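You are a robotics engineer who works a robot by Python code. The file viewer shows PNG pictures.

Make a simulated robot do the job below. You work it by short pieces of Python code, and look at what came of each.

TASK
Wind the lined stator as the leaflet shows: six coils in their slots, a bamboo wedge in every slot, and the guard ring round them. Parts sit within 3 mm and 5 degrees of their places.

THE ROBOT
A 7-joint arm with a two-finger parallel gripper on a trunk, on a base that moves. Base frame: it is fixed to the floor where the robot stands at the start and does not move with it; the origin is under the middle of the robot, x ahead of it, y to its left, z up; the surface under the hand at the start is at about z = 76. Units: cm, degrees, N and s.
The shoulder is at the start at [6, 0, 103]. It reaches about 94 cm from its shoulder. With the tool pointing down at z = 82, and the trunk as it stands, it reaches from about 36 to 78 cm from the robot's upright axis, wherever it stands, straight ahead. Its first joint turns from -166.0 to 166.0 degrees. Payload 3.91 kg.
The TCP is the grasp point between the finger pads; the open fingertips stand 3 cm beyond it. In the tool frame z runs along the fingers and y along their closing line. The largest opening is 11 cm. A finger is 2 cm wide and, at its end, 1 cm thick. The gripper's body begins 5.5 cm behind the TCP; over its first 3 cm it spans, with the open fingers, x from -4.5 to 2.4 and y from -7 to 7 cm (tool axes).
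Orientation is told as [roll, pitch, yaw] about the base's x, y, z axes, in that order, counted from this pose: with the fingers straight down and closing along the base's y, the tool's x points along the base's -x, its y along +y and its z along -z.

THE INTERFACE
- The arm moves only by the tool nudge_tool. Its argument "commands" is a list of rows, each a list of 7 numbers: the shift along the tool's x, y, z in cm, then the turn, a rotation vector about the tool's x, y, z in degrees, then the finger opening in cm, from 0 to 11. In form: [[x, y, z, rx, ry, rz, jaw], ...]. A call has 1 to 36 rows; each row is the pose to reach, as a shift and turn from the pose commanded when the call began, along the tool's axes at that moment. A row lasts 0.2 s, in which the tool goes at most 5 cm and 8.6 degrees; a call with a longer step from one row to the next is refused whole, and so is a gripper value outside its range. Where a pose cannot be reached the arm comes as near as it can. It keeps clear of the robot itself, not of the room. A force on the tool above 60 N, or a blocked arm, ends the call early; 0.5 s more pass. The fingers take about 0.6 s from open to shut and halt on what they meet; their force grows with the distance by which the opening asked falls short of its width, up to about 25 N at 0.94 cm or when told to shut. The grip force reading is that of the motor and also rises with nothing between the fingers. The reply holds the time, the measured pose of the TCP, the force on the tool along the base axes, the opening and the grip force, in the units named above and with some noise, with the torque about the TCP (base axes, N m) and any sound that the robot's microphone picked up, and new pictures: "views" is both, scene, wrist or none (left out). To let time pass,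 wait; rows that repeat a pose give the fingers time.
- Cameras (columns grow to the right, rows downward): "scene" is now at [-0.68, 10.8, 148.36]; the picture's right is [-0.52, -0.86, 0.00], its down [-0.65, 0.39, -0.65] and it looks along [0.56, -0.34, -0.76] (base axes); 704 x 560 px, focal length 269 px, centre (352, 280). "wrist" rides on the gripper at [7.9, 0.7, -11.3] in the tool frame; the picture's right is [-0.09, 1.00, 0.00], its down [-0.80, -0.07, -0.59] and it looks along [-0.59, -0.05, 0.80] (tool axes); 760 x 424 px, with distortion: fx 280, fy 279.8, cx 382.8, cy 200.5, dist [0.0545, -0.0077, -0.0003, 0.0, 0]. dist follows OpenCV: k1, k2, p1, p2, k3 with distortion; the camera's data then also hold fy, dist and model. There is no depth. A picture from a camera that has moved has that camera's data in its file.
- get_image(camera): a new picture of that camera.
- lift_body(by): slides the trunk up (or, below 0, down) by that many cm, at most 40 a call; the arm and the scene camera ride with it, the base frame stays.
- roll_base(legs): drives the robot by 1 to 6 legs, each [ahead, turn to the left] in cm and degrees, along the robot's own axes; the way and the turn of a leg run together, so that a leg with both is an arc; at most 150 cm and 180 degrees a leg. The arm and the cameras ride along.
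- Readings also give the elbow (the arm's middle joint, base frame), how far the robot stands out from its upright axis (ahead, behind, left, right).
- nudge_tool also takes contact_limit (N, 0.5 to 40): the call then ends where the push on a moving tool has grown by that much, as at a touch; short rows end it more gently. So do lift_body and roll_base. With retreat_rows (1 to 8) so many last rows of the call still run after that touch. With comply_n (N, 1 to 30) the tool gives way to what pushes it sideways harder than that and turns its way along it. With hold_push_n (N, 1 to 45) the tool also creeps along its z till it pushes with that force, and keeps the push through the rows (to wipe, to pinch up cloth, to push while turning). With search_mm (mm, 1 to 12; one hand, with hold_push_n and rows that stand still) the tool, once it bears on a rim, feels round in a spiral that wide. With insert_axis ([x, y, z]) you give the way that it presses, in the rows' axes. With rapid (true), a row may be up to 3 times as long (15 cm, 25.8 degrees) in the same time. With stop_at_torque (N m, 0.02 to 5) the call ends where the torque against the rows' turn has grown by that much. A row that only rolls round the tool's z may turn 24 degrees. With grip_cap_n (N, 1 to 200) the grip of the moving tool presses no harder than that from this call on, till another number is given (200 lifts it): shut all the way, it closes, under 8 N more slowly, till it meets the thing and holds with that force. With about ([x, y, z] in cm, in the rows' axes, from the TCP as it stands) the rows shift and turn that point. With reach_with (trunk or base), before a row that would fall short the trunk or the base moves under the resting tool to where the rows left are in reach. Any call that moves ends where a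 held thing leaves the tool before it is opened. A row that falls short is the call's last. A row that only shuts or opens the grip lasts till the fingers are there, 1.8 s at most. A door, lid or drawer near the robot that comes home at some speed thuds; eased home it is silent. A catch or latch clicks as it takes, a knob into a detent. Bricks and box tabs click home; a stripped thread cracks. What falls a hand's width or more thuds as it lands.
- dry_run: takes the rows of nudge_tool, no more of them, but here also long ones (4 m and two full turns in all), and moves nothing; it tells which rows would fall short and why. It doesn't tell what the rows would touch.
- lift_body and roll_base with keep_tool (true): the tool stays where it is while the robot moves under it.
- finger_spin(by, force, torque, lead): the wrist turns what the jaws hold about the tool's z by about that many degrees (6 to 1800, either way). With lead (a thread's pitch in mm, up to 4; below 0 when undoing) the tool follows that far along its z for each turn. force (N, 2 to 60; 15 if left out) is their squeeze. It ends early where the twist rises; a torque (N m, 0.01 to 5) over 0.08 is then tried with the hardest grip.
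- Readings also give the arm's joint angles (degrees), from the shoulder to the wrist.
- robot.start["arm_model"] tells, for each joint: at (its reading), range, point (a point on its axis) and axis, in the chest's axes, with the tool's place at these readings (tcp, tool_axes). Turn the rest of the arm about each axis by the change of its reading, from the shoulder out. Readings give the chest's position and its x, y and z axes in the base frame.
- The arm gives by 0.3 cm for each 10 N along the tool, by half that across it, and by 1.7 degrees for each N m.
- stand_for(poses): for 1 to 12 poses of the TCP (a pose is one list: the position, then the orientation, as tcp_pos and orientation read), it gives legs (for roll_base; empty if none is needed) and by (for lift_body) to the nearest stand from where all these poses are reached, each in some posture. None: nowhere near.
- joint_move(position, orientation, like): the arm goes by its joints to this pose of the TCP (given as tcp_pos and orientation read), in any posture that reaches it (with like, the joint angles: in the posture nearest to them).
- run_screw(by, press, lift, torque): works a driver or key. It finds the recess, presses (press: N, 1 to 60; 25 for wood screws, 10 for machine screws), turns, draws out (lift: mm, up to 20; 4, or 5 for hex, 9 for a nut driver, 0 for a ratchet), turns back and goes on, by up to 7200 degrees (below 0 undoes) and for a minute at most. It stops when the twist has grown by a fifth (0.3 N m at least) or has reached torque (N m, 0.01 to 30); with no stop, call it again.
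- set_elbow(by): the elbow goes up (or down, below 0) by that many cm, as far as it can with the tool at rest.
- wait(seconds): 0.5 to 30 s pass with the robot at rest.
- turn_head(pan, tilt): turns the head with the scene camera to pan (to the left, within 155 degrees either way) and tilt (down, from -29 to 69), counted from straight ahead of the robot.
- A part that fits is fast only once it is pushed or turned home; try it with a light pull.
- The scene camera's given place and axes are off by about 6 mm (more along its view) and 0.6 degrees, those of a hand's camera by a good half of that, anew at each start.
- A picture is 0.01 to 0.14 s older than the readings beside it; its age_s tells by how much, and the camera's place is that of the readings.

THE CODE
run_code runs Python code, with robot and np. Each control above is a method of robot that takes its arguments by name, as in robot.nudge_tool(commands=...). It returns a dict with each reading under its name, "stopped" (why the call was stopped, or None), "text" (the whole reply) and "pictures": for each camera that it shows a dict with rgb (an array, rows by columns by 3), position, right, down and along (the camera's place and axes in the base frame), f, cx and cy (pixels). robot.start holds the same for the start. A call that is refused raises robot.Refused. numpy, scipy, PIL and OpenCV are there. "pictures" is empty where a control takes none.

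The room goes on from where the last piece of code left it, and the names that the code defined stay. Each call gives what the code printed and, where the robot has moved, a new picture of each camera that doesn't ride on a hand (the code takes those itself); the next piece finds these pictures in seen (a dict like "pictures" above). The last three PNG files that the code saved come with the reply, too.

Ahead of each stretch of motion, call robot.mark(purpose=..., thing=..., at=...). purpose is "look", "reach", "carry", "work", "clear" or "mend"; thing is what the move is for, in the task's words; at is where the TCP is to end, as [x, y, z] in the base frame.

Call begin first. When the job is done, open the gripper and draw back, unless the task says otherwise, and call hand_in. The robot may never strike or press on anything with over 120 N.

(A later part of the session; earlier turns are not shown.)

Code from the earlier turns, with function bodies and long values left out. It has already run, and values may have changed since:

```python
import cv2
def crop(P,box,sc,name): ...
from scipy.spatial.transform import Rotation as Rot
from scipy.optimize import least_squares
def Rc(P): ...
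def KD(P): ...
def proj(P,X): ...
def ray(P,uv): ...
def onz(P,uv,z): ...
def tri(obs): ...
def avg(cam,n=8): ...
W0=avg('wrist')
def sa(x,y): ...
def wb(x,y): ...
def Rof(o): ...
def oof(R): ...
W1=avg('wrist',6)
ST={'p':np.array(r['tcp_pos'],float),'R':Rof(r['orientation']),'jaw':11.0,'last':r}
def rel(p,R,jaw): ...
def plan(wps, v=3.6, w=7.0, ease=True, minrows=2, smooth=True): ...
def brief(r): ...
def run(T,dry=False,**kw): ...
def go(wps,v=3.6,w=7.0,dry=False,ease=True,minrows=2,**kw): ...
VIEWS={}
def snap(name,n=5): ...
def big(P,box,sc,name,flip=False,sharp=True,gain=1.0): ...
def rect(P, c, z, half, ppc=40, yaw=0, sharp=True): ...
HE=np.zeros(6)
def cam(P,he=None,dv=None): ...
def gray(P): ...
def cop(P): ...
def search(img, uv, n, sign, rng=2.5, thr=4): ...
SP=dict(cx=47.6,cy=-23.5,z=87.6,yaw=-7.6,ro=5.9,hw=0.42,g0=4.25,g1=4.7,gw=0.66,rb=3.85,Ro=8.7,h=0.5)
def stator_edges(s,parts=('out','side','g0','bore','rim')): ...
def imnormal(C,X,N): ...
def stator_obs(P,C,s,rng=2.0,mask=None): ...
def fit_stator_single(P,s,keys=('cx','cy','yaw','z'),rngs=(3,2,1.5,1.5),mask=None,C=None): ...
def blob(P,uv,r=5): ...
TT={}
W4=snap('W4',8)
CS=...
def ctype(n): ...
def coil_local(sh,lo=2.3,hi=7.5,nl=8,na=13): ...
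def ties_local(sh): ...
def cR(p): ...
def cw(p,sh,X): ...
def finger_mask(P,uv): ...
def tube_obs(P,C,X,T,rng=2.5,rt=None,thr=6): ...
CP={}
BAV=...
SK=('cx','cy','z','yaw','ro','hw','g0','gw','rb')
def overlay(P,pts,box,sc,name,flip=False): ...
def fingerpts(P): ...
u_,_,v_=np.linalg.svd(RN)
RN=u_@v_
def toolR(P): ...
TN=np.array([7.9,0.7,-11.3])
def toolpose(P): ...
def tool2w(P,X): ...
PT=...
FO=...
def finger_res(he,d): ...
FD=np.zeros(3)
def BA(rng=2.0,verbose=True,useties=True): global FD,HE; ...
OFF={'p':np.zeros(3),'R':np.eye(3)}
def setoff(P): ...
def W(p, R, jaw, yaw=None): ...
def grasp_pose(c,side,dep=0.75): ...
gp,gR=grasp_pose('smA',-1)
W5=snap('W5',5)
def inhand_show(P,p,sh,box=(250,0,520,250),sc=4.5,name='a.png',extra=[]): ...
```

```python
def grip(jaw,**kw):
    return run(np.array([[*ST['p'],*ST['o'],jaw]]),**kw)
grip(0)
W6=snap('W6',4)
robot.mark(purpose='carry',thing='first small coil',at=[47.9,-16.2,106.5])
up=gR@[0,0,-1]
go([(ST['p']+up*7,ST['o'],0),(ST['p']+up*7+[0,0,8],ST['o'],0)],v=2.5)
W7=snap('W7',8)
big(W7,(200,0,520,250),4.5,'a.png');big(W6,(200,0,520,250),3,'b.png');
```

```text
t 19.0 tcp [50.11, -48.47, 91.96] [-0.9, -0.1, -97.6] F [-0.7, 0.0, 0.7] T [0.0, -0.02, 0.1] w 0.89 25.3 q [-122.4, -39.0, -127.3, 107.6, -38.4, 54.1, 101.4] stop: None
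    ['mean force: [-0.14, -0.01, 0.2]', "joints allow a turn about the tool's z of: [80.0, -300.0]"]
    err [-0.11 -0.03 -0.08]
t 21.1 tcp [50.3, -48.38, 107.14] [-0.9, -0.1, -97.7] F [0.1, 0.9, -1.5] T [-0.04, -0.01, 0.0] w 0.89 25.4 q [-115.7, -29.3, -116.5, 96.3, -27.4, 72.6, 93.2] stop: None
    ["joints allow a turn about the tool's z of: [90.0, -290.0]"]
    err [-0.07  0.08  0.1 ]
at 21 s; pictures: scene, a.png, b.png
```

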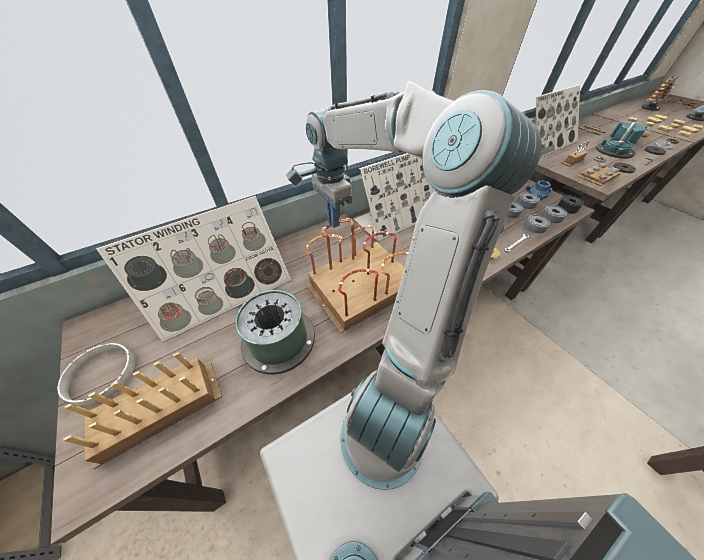

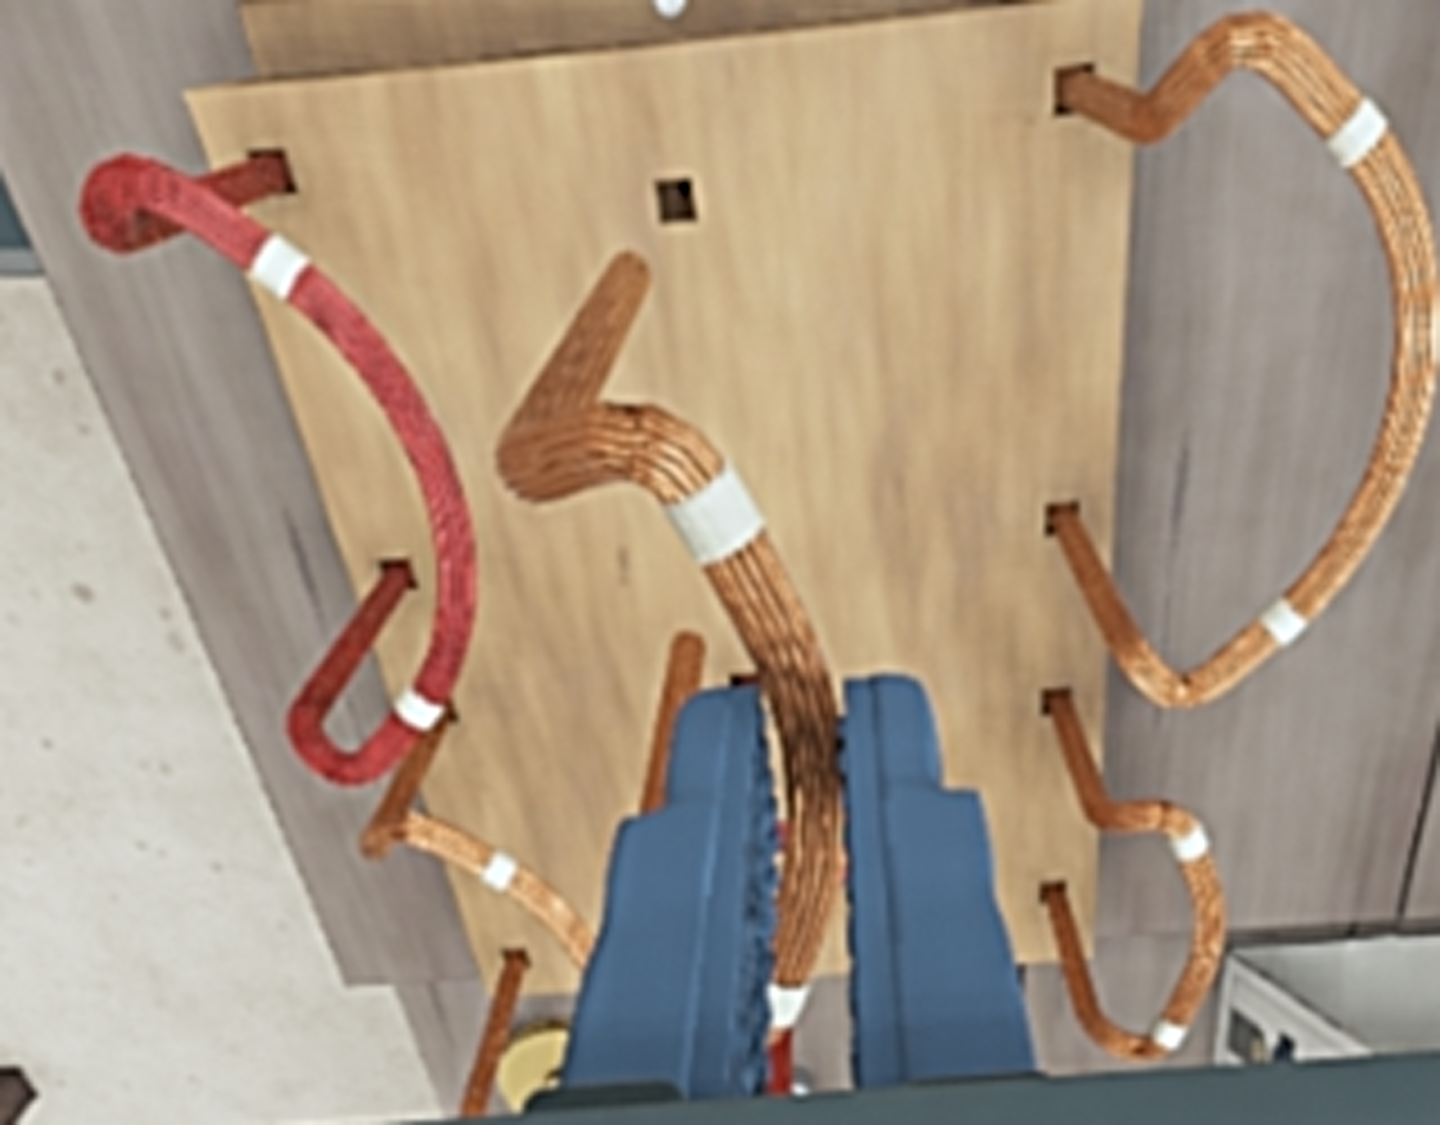

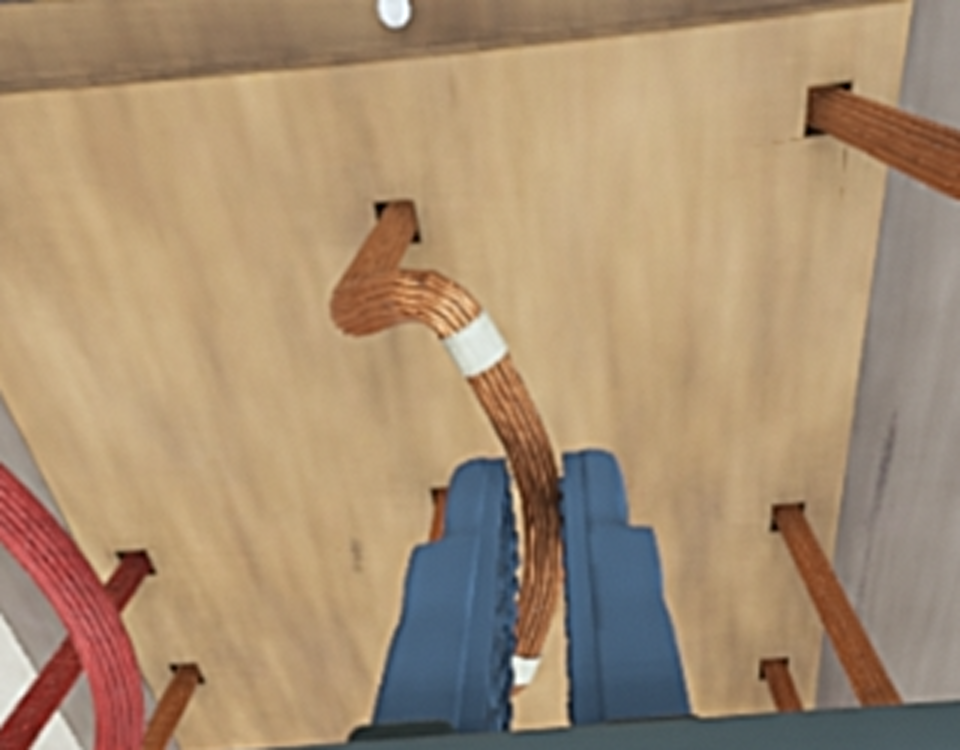

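```python
def pose6(p,R): return np.r_[p,Rot.from_matrix(R).as_euler('xyz',degrees=True)]
def fit_inhand(P,c,prior,sig=(.12,.12,.12,1,1,1),show='a.png',fitL=False):
    # prior: (t,R) of the coil in the tool frame
    sh=CS[ctype(c)];C=cam(PT);t0,R0_=prior
    def TR(x): return t0+x[:3],R0_@Rot.from_rotvec(x[3:6],degrees=True).as_matrix()
    def tw(x,X): t,R=TR(x);return (np.atleast_2d(X)-[sh['Ra'],0,0])@R.T+t
    X,T,tg=coil_local(sh,lo=sh['L']-9.5,hi=sh['L']-1.0,nl=18);sg=np.where(np.array(tg)=='A',1.2 if c[:3]=='red' else 2.5,0.4)
    a=np.radians(sh['a']);x=np.r_[np.zeros(6),sh['L']]
    def tips(L): return np.array([[sh['rl']*np.cos(a),s*sh['rl']*np.sin(a),-L+0.28] for s in(1,-1)])
    for rng in(6,3,2):
        q,n,ok,rt=tube_obs(P,C,tw(x,X),T@TR(x)[1].T,rng)
        tt=proj(C,tw(x,ties_local(sh)));tb=np.array([blob(P,p,14) if 14<p[1]<250 else p for p in tt]);tok=np.array([finger_mask(P,b[None])[0] for b in tb])
        Xt=tw(x,tips(x[6]));ut=proj(C,Xt);d=proj(C,tw(x,tips(x[6]+.1)))-ut;d/=np.linalg.norm(d,axis=1)[:,None];rp=0.28*280/np.linalg.norm(Xt-C['position'],axis=1)*1.08
        off,g,kk=search(cop(P),ut+d*rp[:,None],d,-np.ones(2),rng+2,6);qt=ut+d*off[:,None];kk&=finger_mask(P,qt)
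        def f(x):
            e=(((proj(C,tw(x,X))-q)*n).sum(1)/sg)[ok];et=((proj(C,tw(x,ties_local(sh)))-tb)[tok]).ravel()/2.0
            ep=(((proj(C,tw(x,tips(x[6])))-qt)*d).sum(1))[kk]/0.4
            return np.r_[e,et,ep,x[:6]/sig,(x[6]-sh['L'])/(3 if fitL else 0.05)]
        o=least_squares(f,x,loss='soft_l1');x=o.x
    tg=np.array(tg);print('inhand dx',x,'rms %.2f'%np.sqrt(np.mean(o.fun**2)),'nL,nR,nA',[int(ok[tg==k].sum()) for k in'LRA'],'tips',kk,'tipres',((proj(C,tw(x,tips(x[6])))-qt)*d).sum(1))
    if fitL: sh['L']=float(x[6])
    t,R=TR(x);print('   t',t,'tips in tool',tw(x,tips(x[6]+.28)).ravel())
    if show: overlay(P,[(proj(C,tw(x,np.r_[X,ties_local(sh),tips(x[6])])),(0,0,255)),(q[ok],(0,255,0)),(qt[kk],(255,255,0))],(230,0,530,250),4.5,show)
    return t,R
def prior_from(P,c):
    p,R=toolpose(P);return R.T@(CP[c][:3]-p),R.T@cR(CP[c])
BAV['W5']=dict(st=0,coils=list(CP));BAV['W7']=dict(st=0,coils=['medB','redA','smB','medA'])
for k,p in {'redA_L':(279,267),'redA_R':(420,710),'medB_L':(1357,132),'medB_R':(1285,624),'smB_L':(1189,843),'smB_R':(1171,1035),'medA_L':(497,872)}.items():
    TT[k].append(('W7',blob(W7,np.array(p)/4.5-.5+[200,0],8)))
for k,p in {'smA_L':(488,517),'smA_R':(552,1003)}.items():
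    TT[k].append(('W5',blob(W5,np.array(p)/4.5-.5+[250,0],13)))
co=BA(2.5)
W6['dv']=W5['dv'].copy()
pr=prior_from(W6,'smA');print(pr[0])
IH=fit_inhand(W7,'smA',pr,fitL=True);IH=fit_inhand(W7,'smA',pr,fitL=True)
```

```text
rms 0.508817916482675 1109 HE [ 0.08 -0.02 -0.18  0.41  0.42  0.24] sd [0.04 0.06 0.1  0.09 0.1  0.11] FD [ 0.11 -0.02 -0.  ] [ 0.4 -0.3  0.2 -1.5 -1.   0.2 -0.9  1.4 -0.6 -0.1 -0.3  0.6  0.1  0.4  0.7  0.1]
{'cx': 46.964, 'cy': -23.045, 'z': 88.362, 'yaw': -7.458, 'ro': 5.848, 'hw': 0.393, 'g0': 4.254, 'g1': 4.7, 'gw': 0.582, 'rb': 3.861, 'Ro': 8.7, 'h': 0.5}
W0 [ 0.07 -0.11 -0.    0.01 -0.03 -0.04]
W1 [-0.02  0.02  0.01  0.01  0.02  0.04]
W2 [-0.01 -0.01  0.   -0.05  0.01 -0.11]
W4 [ 0.05 -0.08  0.   -0.02 -0.02  0.02]
W5 [-0.04  0.04  0.01  0.02 -0.   -0.02]
W7 [ 0.03 -0.   -0.03 -0.   -0.03  0.05]
smA [ 49.99 -48.6   89.78   0.02   1.2   -7.51]
smB [ 57.93 -64.73  89.76   0.19   1.21  -7.49]
medA [ 40.6  -62.46  90.71  -0.05   1.48  -7.47]
medB [ 62.28 -50.21  90.78  -0.01   1.41  -7.58]
redA [ 42.26 -47.59  91.92  -0.05   1.72  -7.5 ]
redB [ 50.17 -63.72  91.95   0.42   1.55  -7.48]
{'sm': {'a': 45.0, 'rl': 5.37, 'Ra': 6.92, 'at': 30.01, 'L': 12.5}, 'med': {'a': 75.0, 'rl': 5.37, 'Ra': 6.87, 'at': 44.07, 'L': 13.7}, 'red': {'a': 75.0, 'rl': 5.37, 'Ra': 6.54, 'at': 44.52, 'L': 14.9}}
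[-0.08  0.13  2.23]
inhand dx [ 0.03  0.03 -0.02  0.11  0.18 -0.77 13.17] rms 0.37 nL,nR,nA [14, 2, 3] tips [ True  True] tipres [-0.06  0.03]
   t [-0.05  0.16  2.21] tips in tool [ 3.84 -3.01 15.34 -3.76 -3.12 15.36]
inhand dx [ 0.03  0.03 -0.03  0.1   0.18 -0.77 13.18] rms 0.36 nL,nR,nA [15, 3, 3] tips [ True  True] tipres [-0.06  0.04]
   t [-0.05  0.16  2.21] tips in tool [ 3.83 -3.01 15.35 -3.77 -3.12 15.37]
at 21 s; pictures: a.png
```

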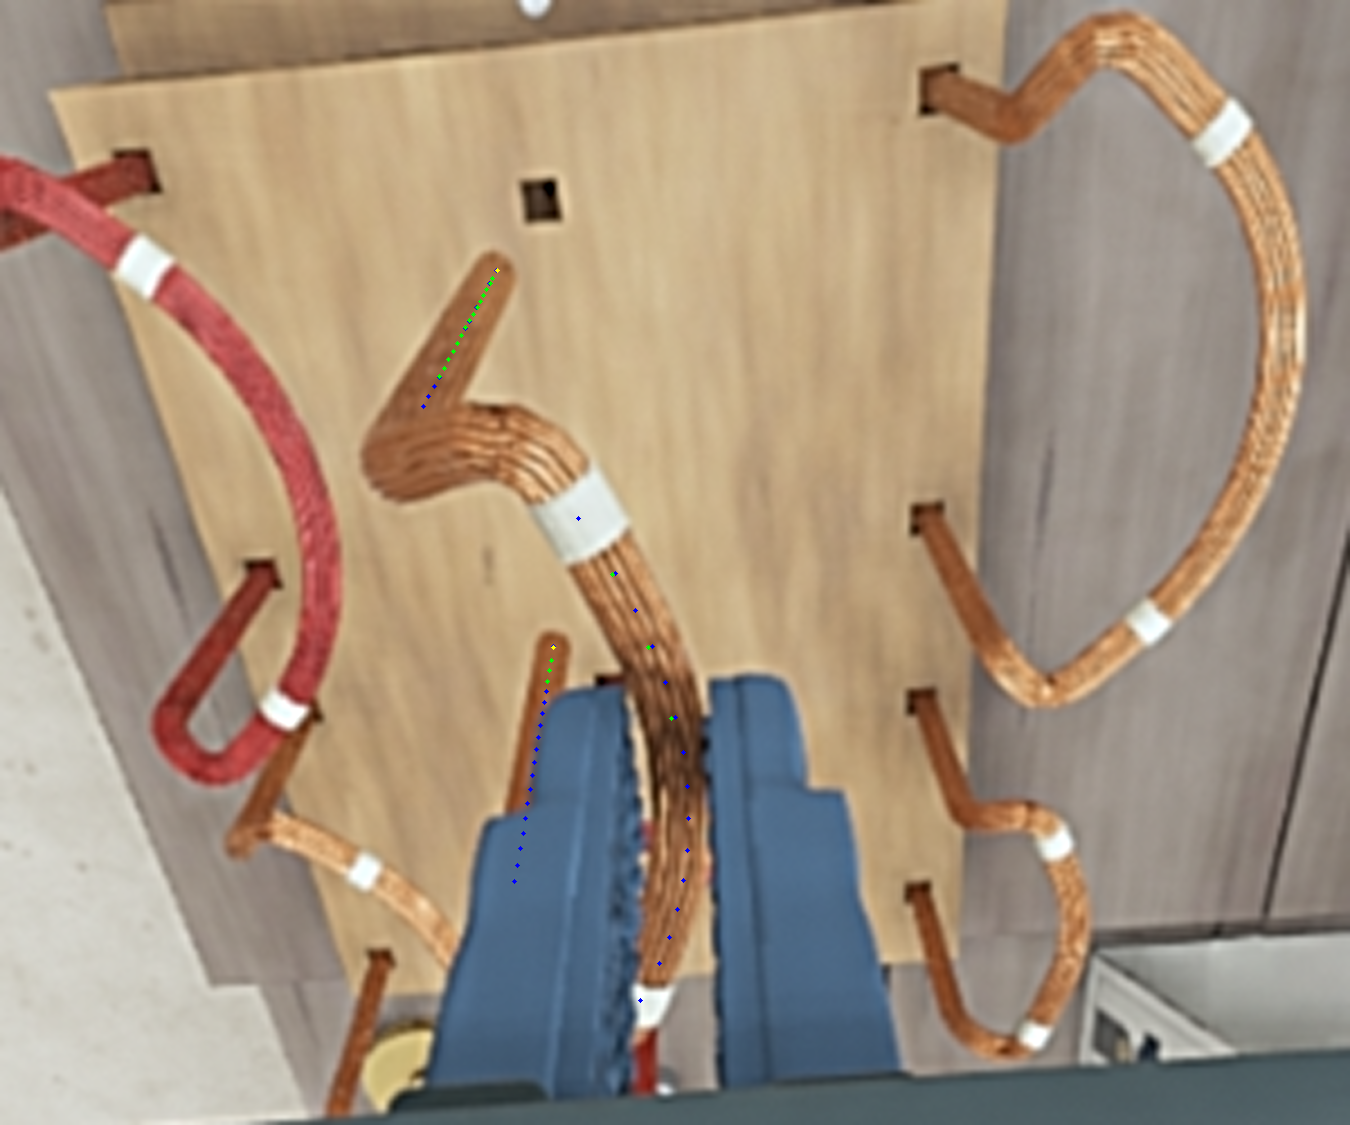

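```python
def coil_target(c,ang,tipz,IH):
    sh=CS[ctype(c)];yaw=SP['yaw']+ang;Rw=Rot.from_euler('z',yaw,degrees=True).as_matrix()
    pa=np.array([SP['cx'],SP['cy'],SP['z']+tipz+sh['L']])+Rw@[sh['Ra'],0,0]
    R=Rw@IH[1].T;return pa-R@IH[0],R
setoff(W7)
tp,tR=coil_target('smA',90,1.0,IH);print(tp,oof(tR))
robot.mark(purpose='carry',thing='first small coil',at=tp.tolist())
w=W(tp,tR,0,yaw=-7)
go([(w[0]+[0.3,-3,2.2],w[1]+[0,0,-6],0),w]);W8=snap('W8',8);setoff(W8)
overlay(W8,[(proj(cam(W8),stator_edges(SP)[0]),(255,0,0))],(200,0,480,230),5.5,'a.png');
```

```text
off [-0.21  0.02  0.04] [-0.07 -0.12 -0.03]
[ 47.79 -16.36 104.75] [ 0.49 -0.16 -6.66]
t 24.8 tcp [48.14, -16.28, 104.68] [0.6, -0.1, -6.7] F [0.5, -0.4, -1.1] T [0.01, 0.0, 0.0] w 0.89 25.1 q [-137.6, -32.0, -94.7, 112.5, -34.4, 68.2, 53.2] stop: None
    ["joints allow a turn about the tool's z of: [140.0, -250.0]"]
    err [ 0.14  0.1  -0.03]
   off [ 0.05  0.02 -0.09] [-0.19 -0.08 -0.13]
at 25 s; pictures: scene, a.png
```

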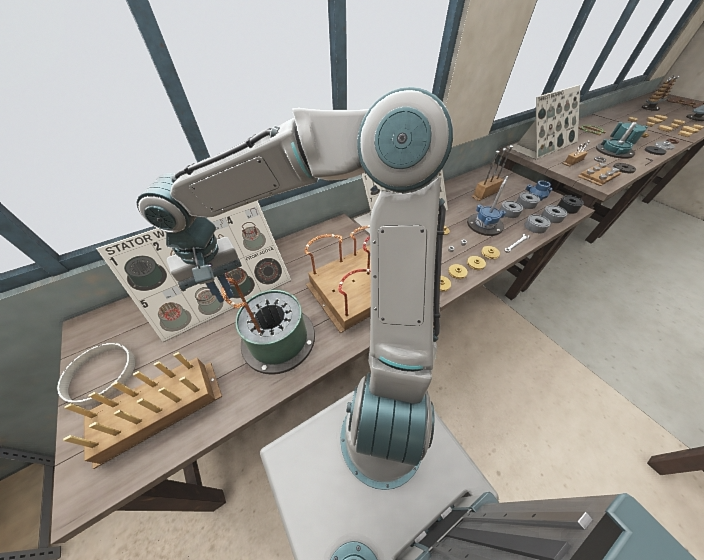

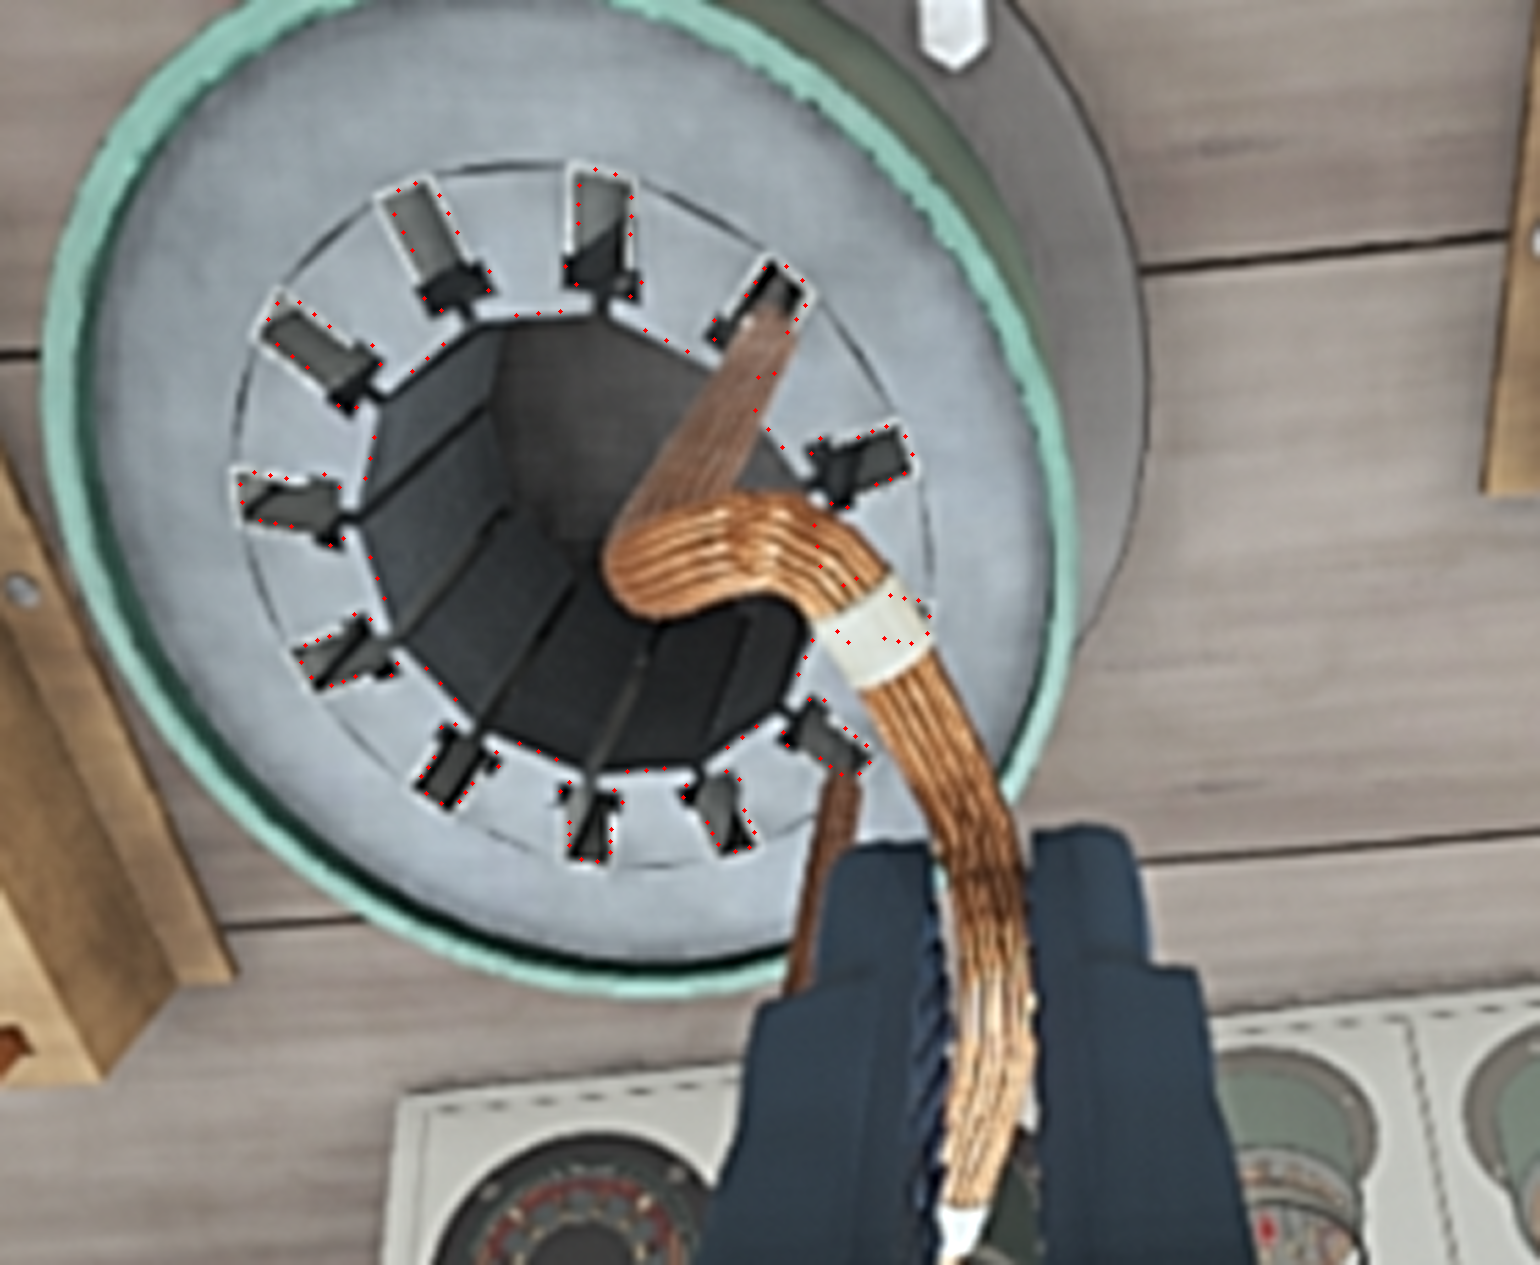

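```python
def mkmask(P,grow=3):
    a=P['f32'];bad=((a[...,0]-a[...,2]>14)|((a[...,2]-a[...,0]>0.3*a[...,2])&(a[...,2]>40))|((a.min(2)>195)&(a[...,0]>a[...,2]+3))).astype(np.uint8)
    bad=cv2.dilate(cv2.morphologyEx(bad,cv2.MORPH_OPEN,np.ones((2,2))),np.ones((2*grow+1,2*grow+1)))
    def m(uv,tag):
        x=np.clip(uv[:,0].round().astype(int),0,759);y=np.clip(uv[:,1].round().astype(int),0,423)
        return (bad[y,x]==0)&(uv[:,1]<250-0.075*(uv[:,0]-200))
    return m
BAV['W8']=dict(st=1,coils=[],mask=mkmask(W8))
co=BA(2)
def refine(P,verbose=True):
    P.setdefault('dv',np.zeros(6));m=mkmask(P);XS=stator_edges(SP)[0]
    for rng in(3,2,1.5):
        q,n,ok=stator_obs(P,cam(P),SP,rng,m)
        f=lambda x:np.r_[(((proj(cam(P,None,x),XS)-q)*n).sum(1))[ok]/0.5,x/[.08,.08,.04,.06,.06,.1]]
        o=least_squares(f,P['dv'],loss='soft_l1');P['dv']=o.x
    if verbose:print('   refine dv',o.x,'n',int(ok.sum()),'rms %.2f'%(0.5*np.sqrt(np.mean(o.fun**2))))
def to_stator(X):
    Rw=Rot.from_euler('z',SP['yaw'],degrees=True).as_matrix();return (np.atleast_2d(X)-[SP['cx'],SP['cy'],SP['z']])@Rw
def report_tips(P,c,IH):
    sh=CS[ctype(c)];a=np.radians(sh['a']);X=np.array([[sh['rl']*np.cos(a),s*sh['rl']*np.sin(a),-sh['L']] for s in(1,-1)])
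    Y=to_stator(tool2w(P,(X-[sh['Ra'],0,0])@IH[1].T+IH[0]))
    for y in Y:
        an=np.degrees(np.arctan2(y[1],y[0]));k=np.round((an-15)/30)*30+15;r_=np.hypot(*y[:2]);print('   tip slot',k,'r %.2f tang %.2f z %.2f'%(r_,r_*np.radians(an-k),y[2]))
    print('   coil rpy',Rot.from_matrix(toolpose(P)[1]@IH[1]).as_euler('xyz',degrees=True))
IH=fit_inhand(W7,'smA',pr,fitL=True,show=None)
IH2=fit_inhand(W8,'smA',IH,sig=(.05,.05,.05,.3,.3,.3))
refine(W8);report_tips(W8,'smA',IH);report_tips(W8,'smA',IH2);setoff(W8)
```

```text
rms 0.4820315634203156 1252 HE [ 0.1  -0.04 -0.14  0.38  0.35  0.3 ] sd [0.03 0.06 0.09 0.08 0.08 0.08] FD [ 0.1  -0.02  0.  ] [ 0.3 -0.1  0.2 -1.4 -0.9  0.1 -0.8  1.3 -0.6 -0.1 -0.3  0.7 -0.   0.3  0.6  0.1]
{'cx': 47.003, 'cy': -23.091, 'z': 88.348, 'yaw': -7.526, 'ro': 5.84, 'hw': 0.392, 'g0': 4.238, 'g1': 4.7, 'gw': 0.583, 'rb': 3.856, 'Ro': 8.7, 'h': 0.5}
W0 [ 0.11 -0.15 -0.02  0.02 -0.01 -0.03]
W1 [-0.02  0.03  0.    0.01  0.02  0.05]
W2 [-0.   -0.04 -0.   -0.1   0.01 -0.1 ]
W4 [ 0.05 -0.1   0.   -0.02 -0.02  0.02]
W5 [-0.04  0.04  0.02  0.01  0.   -0.02]
W7 [ 0.03 -0.01 -0.03 -0.01 -0.03  0.04]
W8 [-0.01  0.02  0.01  0.01  0.   -0.01]
smA [ 50.02 -48.63  89.77   0.14   1.26  -7.58]
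smB [ 57.92 -64.75  89.79   0.16   1.16  -7.58]
medA [ 40.59 -62.45  90.69   0.01   1.54  -7.55]
medB [ 62.26 -50.26  90.78   0.01   1.42  -7.66]
redA [ 42.27 -47.61  91.89  -0.07   1.66  -7.61]
redB [ 50.15 -63.73  91.93   0.46   1.55  -7.58]
{'sm': {'a': 45.0, 'rl': 5.37, 'Ra': 6.93, 'at': 30.06, 'L': 13.18}, 'med': {'a': 75.0, 'rl': 5.37, 'Ra': 6.86, 'at': 44.11, 'L': 13.7}, 'red': {'a': 75.0, 'rl': 5.37, 'Ra': 6.54, 'at': 44.54, 'L': 14.9}}
inhand dx [ 0.01  0.04 -0.02  0.14  0.12 -0.87 13.17] rms 0.36 nL,nR,nA [15, 3, 4] tips [ True  True] tipres [-0.07  0.04]
   t [-0.07  0.17  2.22] tips in tool [ 3.82 -3.   15.34 -3.77 -3.12 15.37]
inhand dx [-0.01  0.03 -0.01  0.41 -0.   -0.1  13.17] rms 0.93 nL,nR,nA [12, 0, 2] tips [ True  True] tipres [-0.3   0.16]
   t [-0.08  0.2   2.21] tips in tool [ 3.91 -2.96 15.31 -3.68 -3.09 15.39]
   refine dv [-0.02  0.03  0.02 -0.01 -0.   -0.  ] n 147 rms 0.20
   tip slot 135.0 r 5.31 tang -0.19 z 0.93
   tip slot 45.0 r 5.55 tang -0.08 z 0.92
   coil rpy [ 0.07  0.08 82.34]
   tip slot 135.0 r 5.39 tang -0.15 z 0.96
   tip slot 45.0 r 5.50 tang 0.00 z 0.90
   coil rpy [ 0.48  0.08 82.23]
   off [ 0.03  0.06 -0.06] [-0.21 -0.08 -0.13]
at 25 s; pictures: a.png
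```

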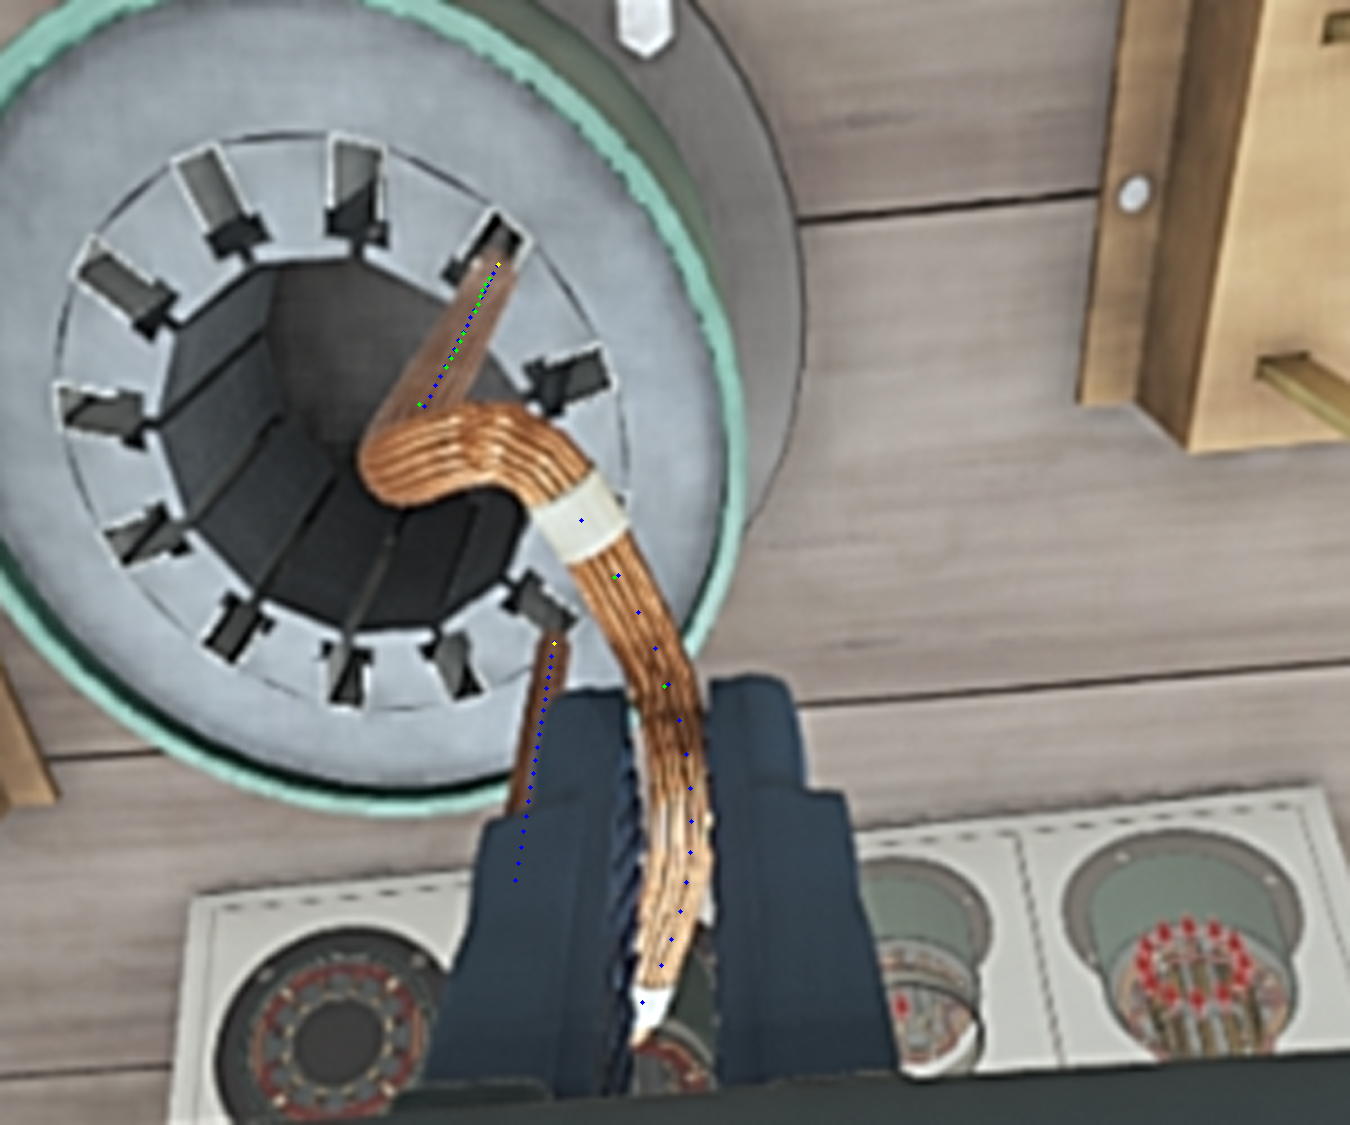

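```python
def line(pa,wb_,n):
    Q0=np.r_[ST['p'],ST['o'],ST['jaw']] if pa is None else np.r_[pa[0],pa[1],pa[2]];Q1=np.r_[wb_[0],wb_[1],wb_[2]]
    return np.array([Q0+(Q1-Q0)*(i+1)/n for i in range(n)])
w1=W(*coil_target('smA',90,0.6,IH),0);w2=W(*coil_target('smA',90,-1.5,IH),0)
robot.mark(purpose='carry',thing='first small coil',at=coil_target('smA',90,-11.3,IH)[0].tolist())
run(np.r_[line(None,w1,2),line(w1,w2,6)],contact_limit=3.5)
W9=snap('W9',5);refine(W9);report_tips(W9,'smA',IH);setoff(W9)
big(W9,(230,0,480,230),5,'a.png');
```

```text
t 26.9 tcp [47.67, -16.46, 102.09] [0.6, -0.1, -6.8] F [-0.2, -1.4, -1.2] T [0.04, -0.01, 0.0] w 0.89 25.4 q [-138.5, -32.8, -96.9, 115.5, -36.1, 64.6, 54.7] stop: None
    ["joints allow a turn about the tool's z of: [140.0, -250.0]"]
    err [-0.11 -0.01 -0.2 ]
   refine dv [-0.04 -0.16 -0.09 -0.   -0.   -0.05] n 135 rms 0.24
   tip slot 135.0 r 5.47 tang 0.24 z -1.44
   tip slot 45.0 r 5.11 tang 0.08 z -1.45
   coil rpy [ 0.09 -0.2  82.26]
   off [-0.19 -0.09  0.  ] [ 0.   -0.01 -0.35]
at 27 s; pictures: scene, a.png
```

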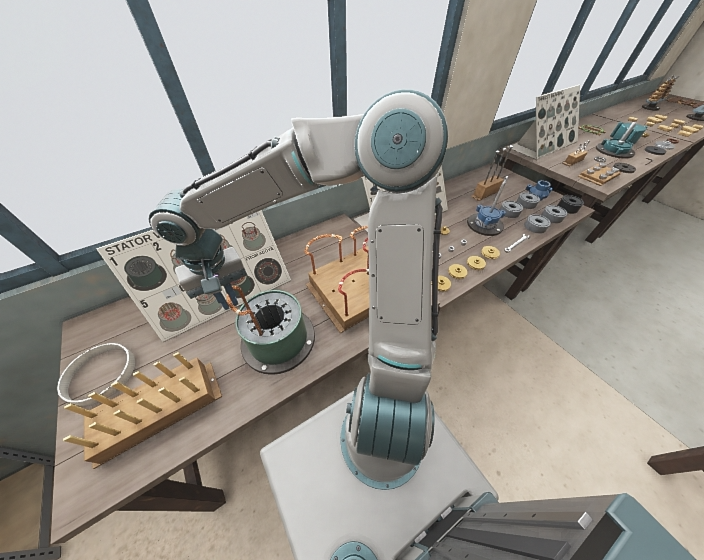

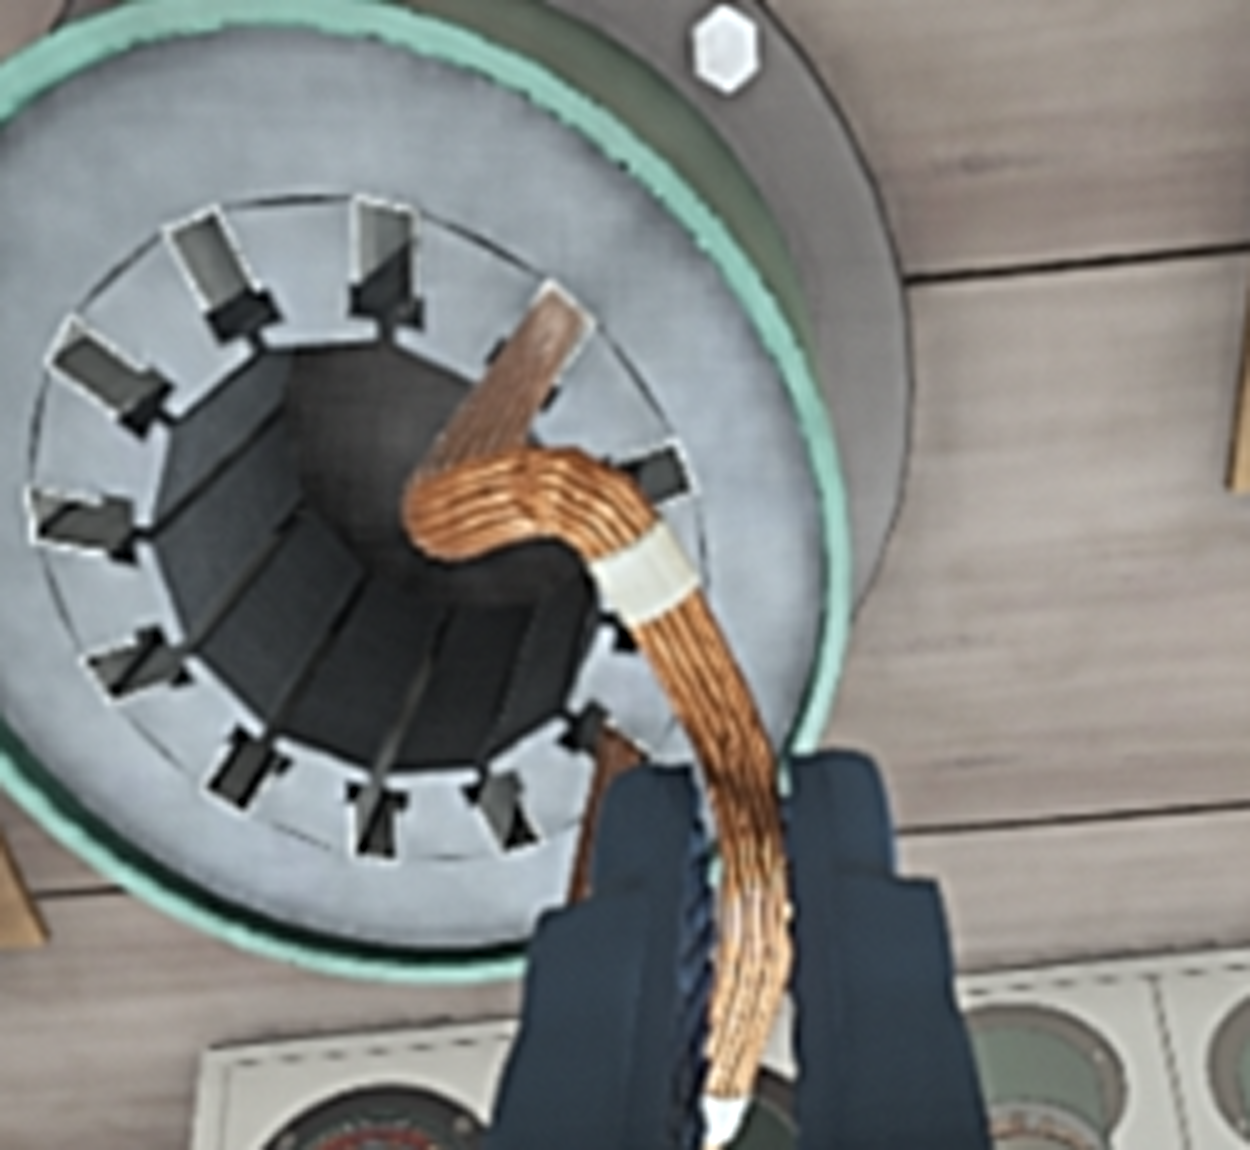

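```python
w1=W(*coil_target('smA',90,-2.5,IH),0);w2=W(*coil_target('smA',90,-12.0,IH),0)
run(np.r_[line(None,w1,2),line(w1,w2,20)],contact_limit=6)
W10=snap('W10',5);refine(W10);report_tips(W10,'smA',IH);setoff(W10)
big(W10,(130,0,500,250),4,'a.png');
```

```text
t 31.8 tcp [47.98, -16.39, 92.59] [0.5, -0.1, -6.4] F [0.5, -0.1, 1.3] T [0.0, 0.01, 0.01] w 0.89 25.1 q [-148.3, -39.0, -110.1, 121.3, -46.9, 53.5, 62.0] stop: stopped in row 22: the force on the tool changed by as much as was asked; the commanded pose now lies on the row's line, as far along as the tool got
    ["joints allow a turn about the tool's z of: [120.0, -250.0]", "stopped in row 22: the force on the tool changed by as much as was asked; the commanded pose now lies on the row's line, as far along as the tool got"]
   refine dv [ 0.02 -0.13  0.07 -0.02 -0.05 -0.04] n 150 rms 0.39
   tip slot 135.0 r 5.35 tang -0.08 z -11.04
   tip slot 45.0 r 5.47 tang 0.01 z -11.03
   coil rpy [-0.02 -0.03 82.8 ]
   off [-0.11  0.04  0.1 ] [-0.06 -0.12  0.1 ]
at 32 s; pictures: scene, a.png
```

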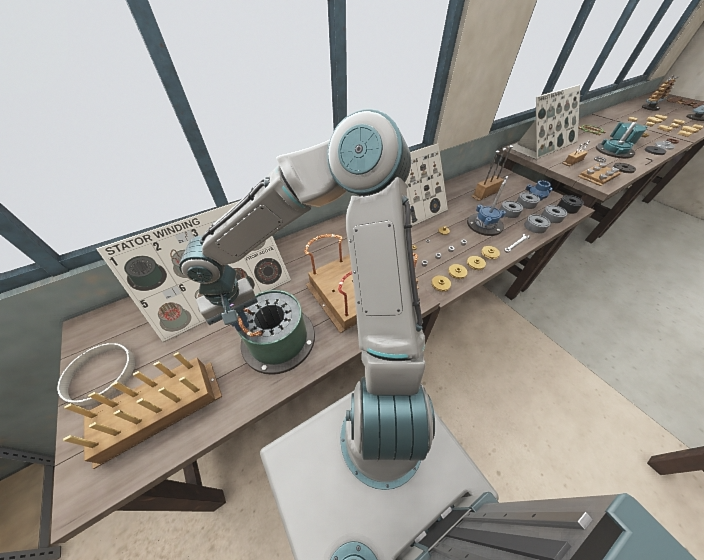

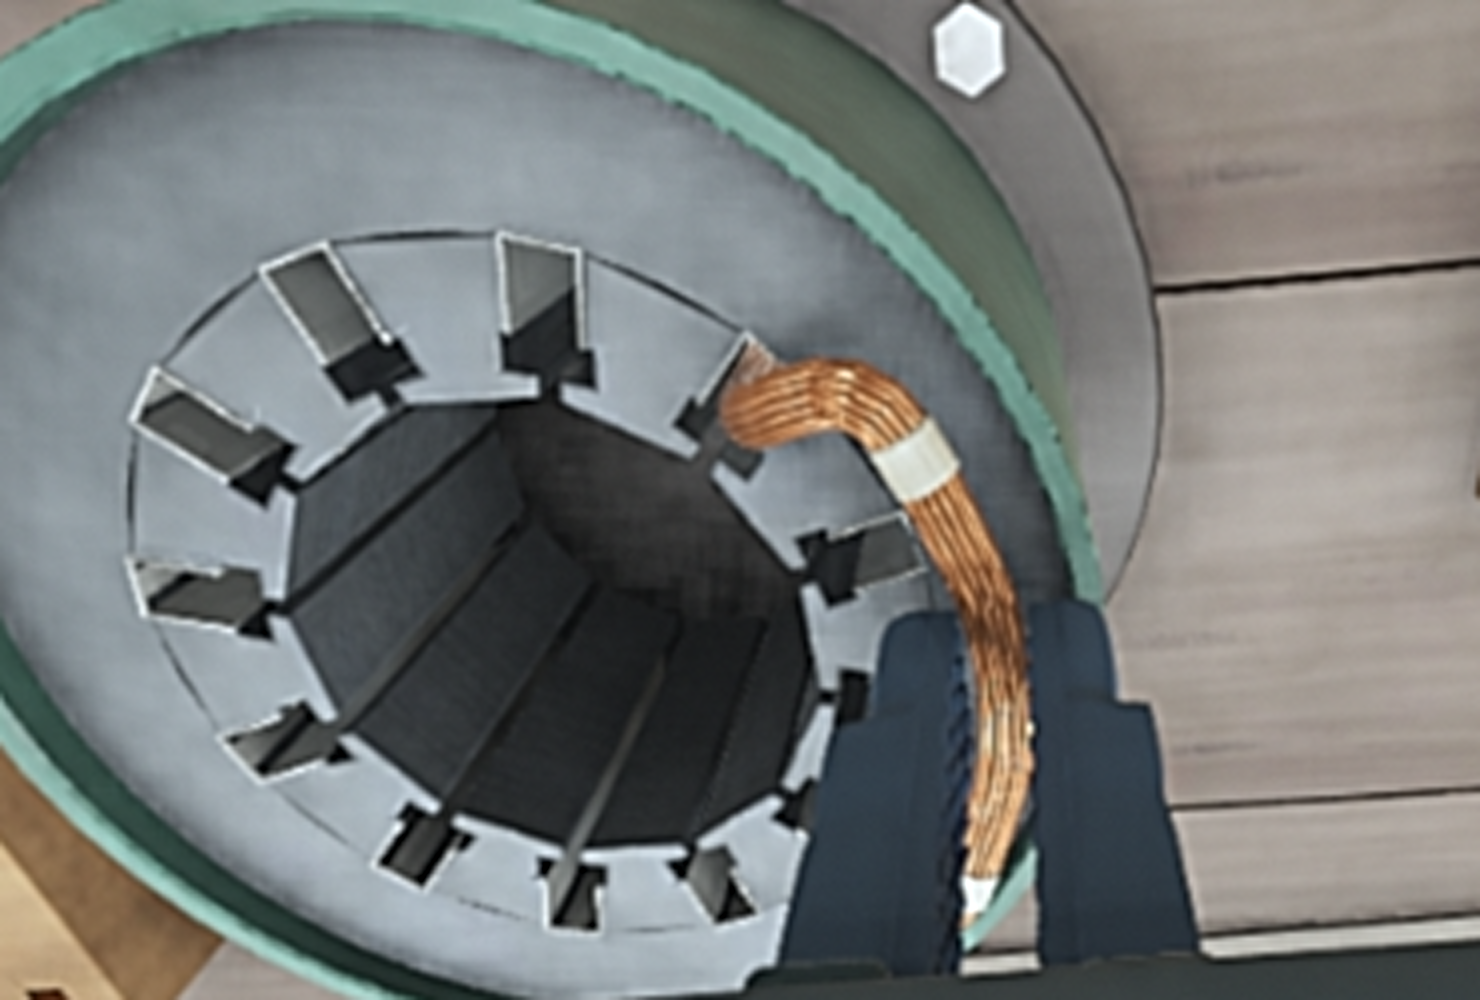

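```python
def from_stator(Y):
    Rw=Rot.from_euler('z',SP['yaw'],degrees=True).as_matrix();return np.atleast_2d(Y)@Rw.T+[SP['cx'],SP['cy'],SP['z']]
def pol(r_,a,z): a=np.radians(a);return np.c_[r_*np.cos(a),r_*np.sin(a),np.zeros_like(a)+z]
A=np.arange(12)*30+15.
Wg=dict(W10);Wg['f32']=np.clip(W10['f32']*2.2,0,255)
overlay(Wg,[(proj(cam(W10),from_stator(pol(3.99,A,z))),c) for z,c in((-10,(0,255,0)),(-11,(255,0,0)),(-12,(0,0,255)))],(220,80,360,220),8,'a.png')
print('bolt',tri([(cam(W8),np.array([953,22])/5.5-.5+[200,0]),(cam(W10),np.array([968,47])/4-.5+[130,0]),(cam(W0),wb(795,168)),(cam(W1),wb(1224,56))]))
A2=np.arange(0,360,4.)
overlay(W10,[(proj(cam(W10),from_stator(pol(r_,A2,z))),c) for r_,z,c in((8.2,0,(0,0,255)),(8.2,.6,(255,0,0)),(8.7,.6,(255,255,0)),(10.9,-11.3,(255,0,255)))],(100,0,450,270),4.5,'b.png');
```

```text
bolt (array([ 41.01, -15.42,  77.7 ]), [1.272619044678148, 1.67145903816544, 0.19627366476800062, 2.066996410047656])
at 32 s; pictures: a.png, b.png
```

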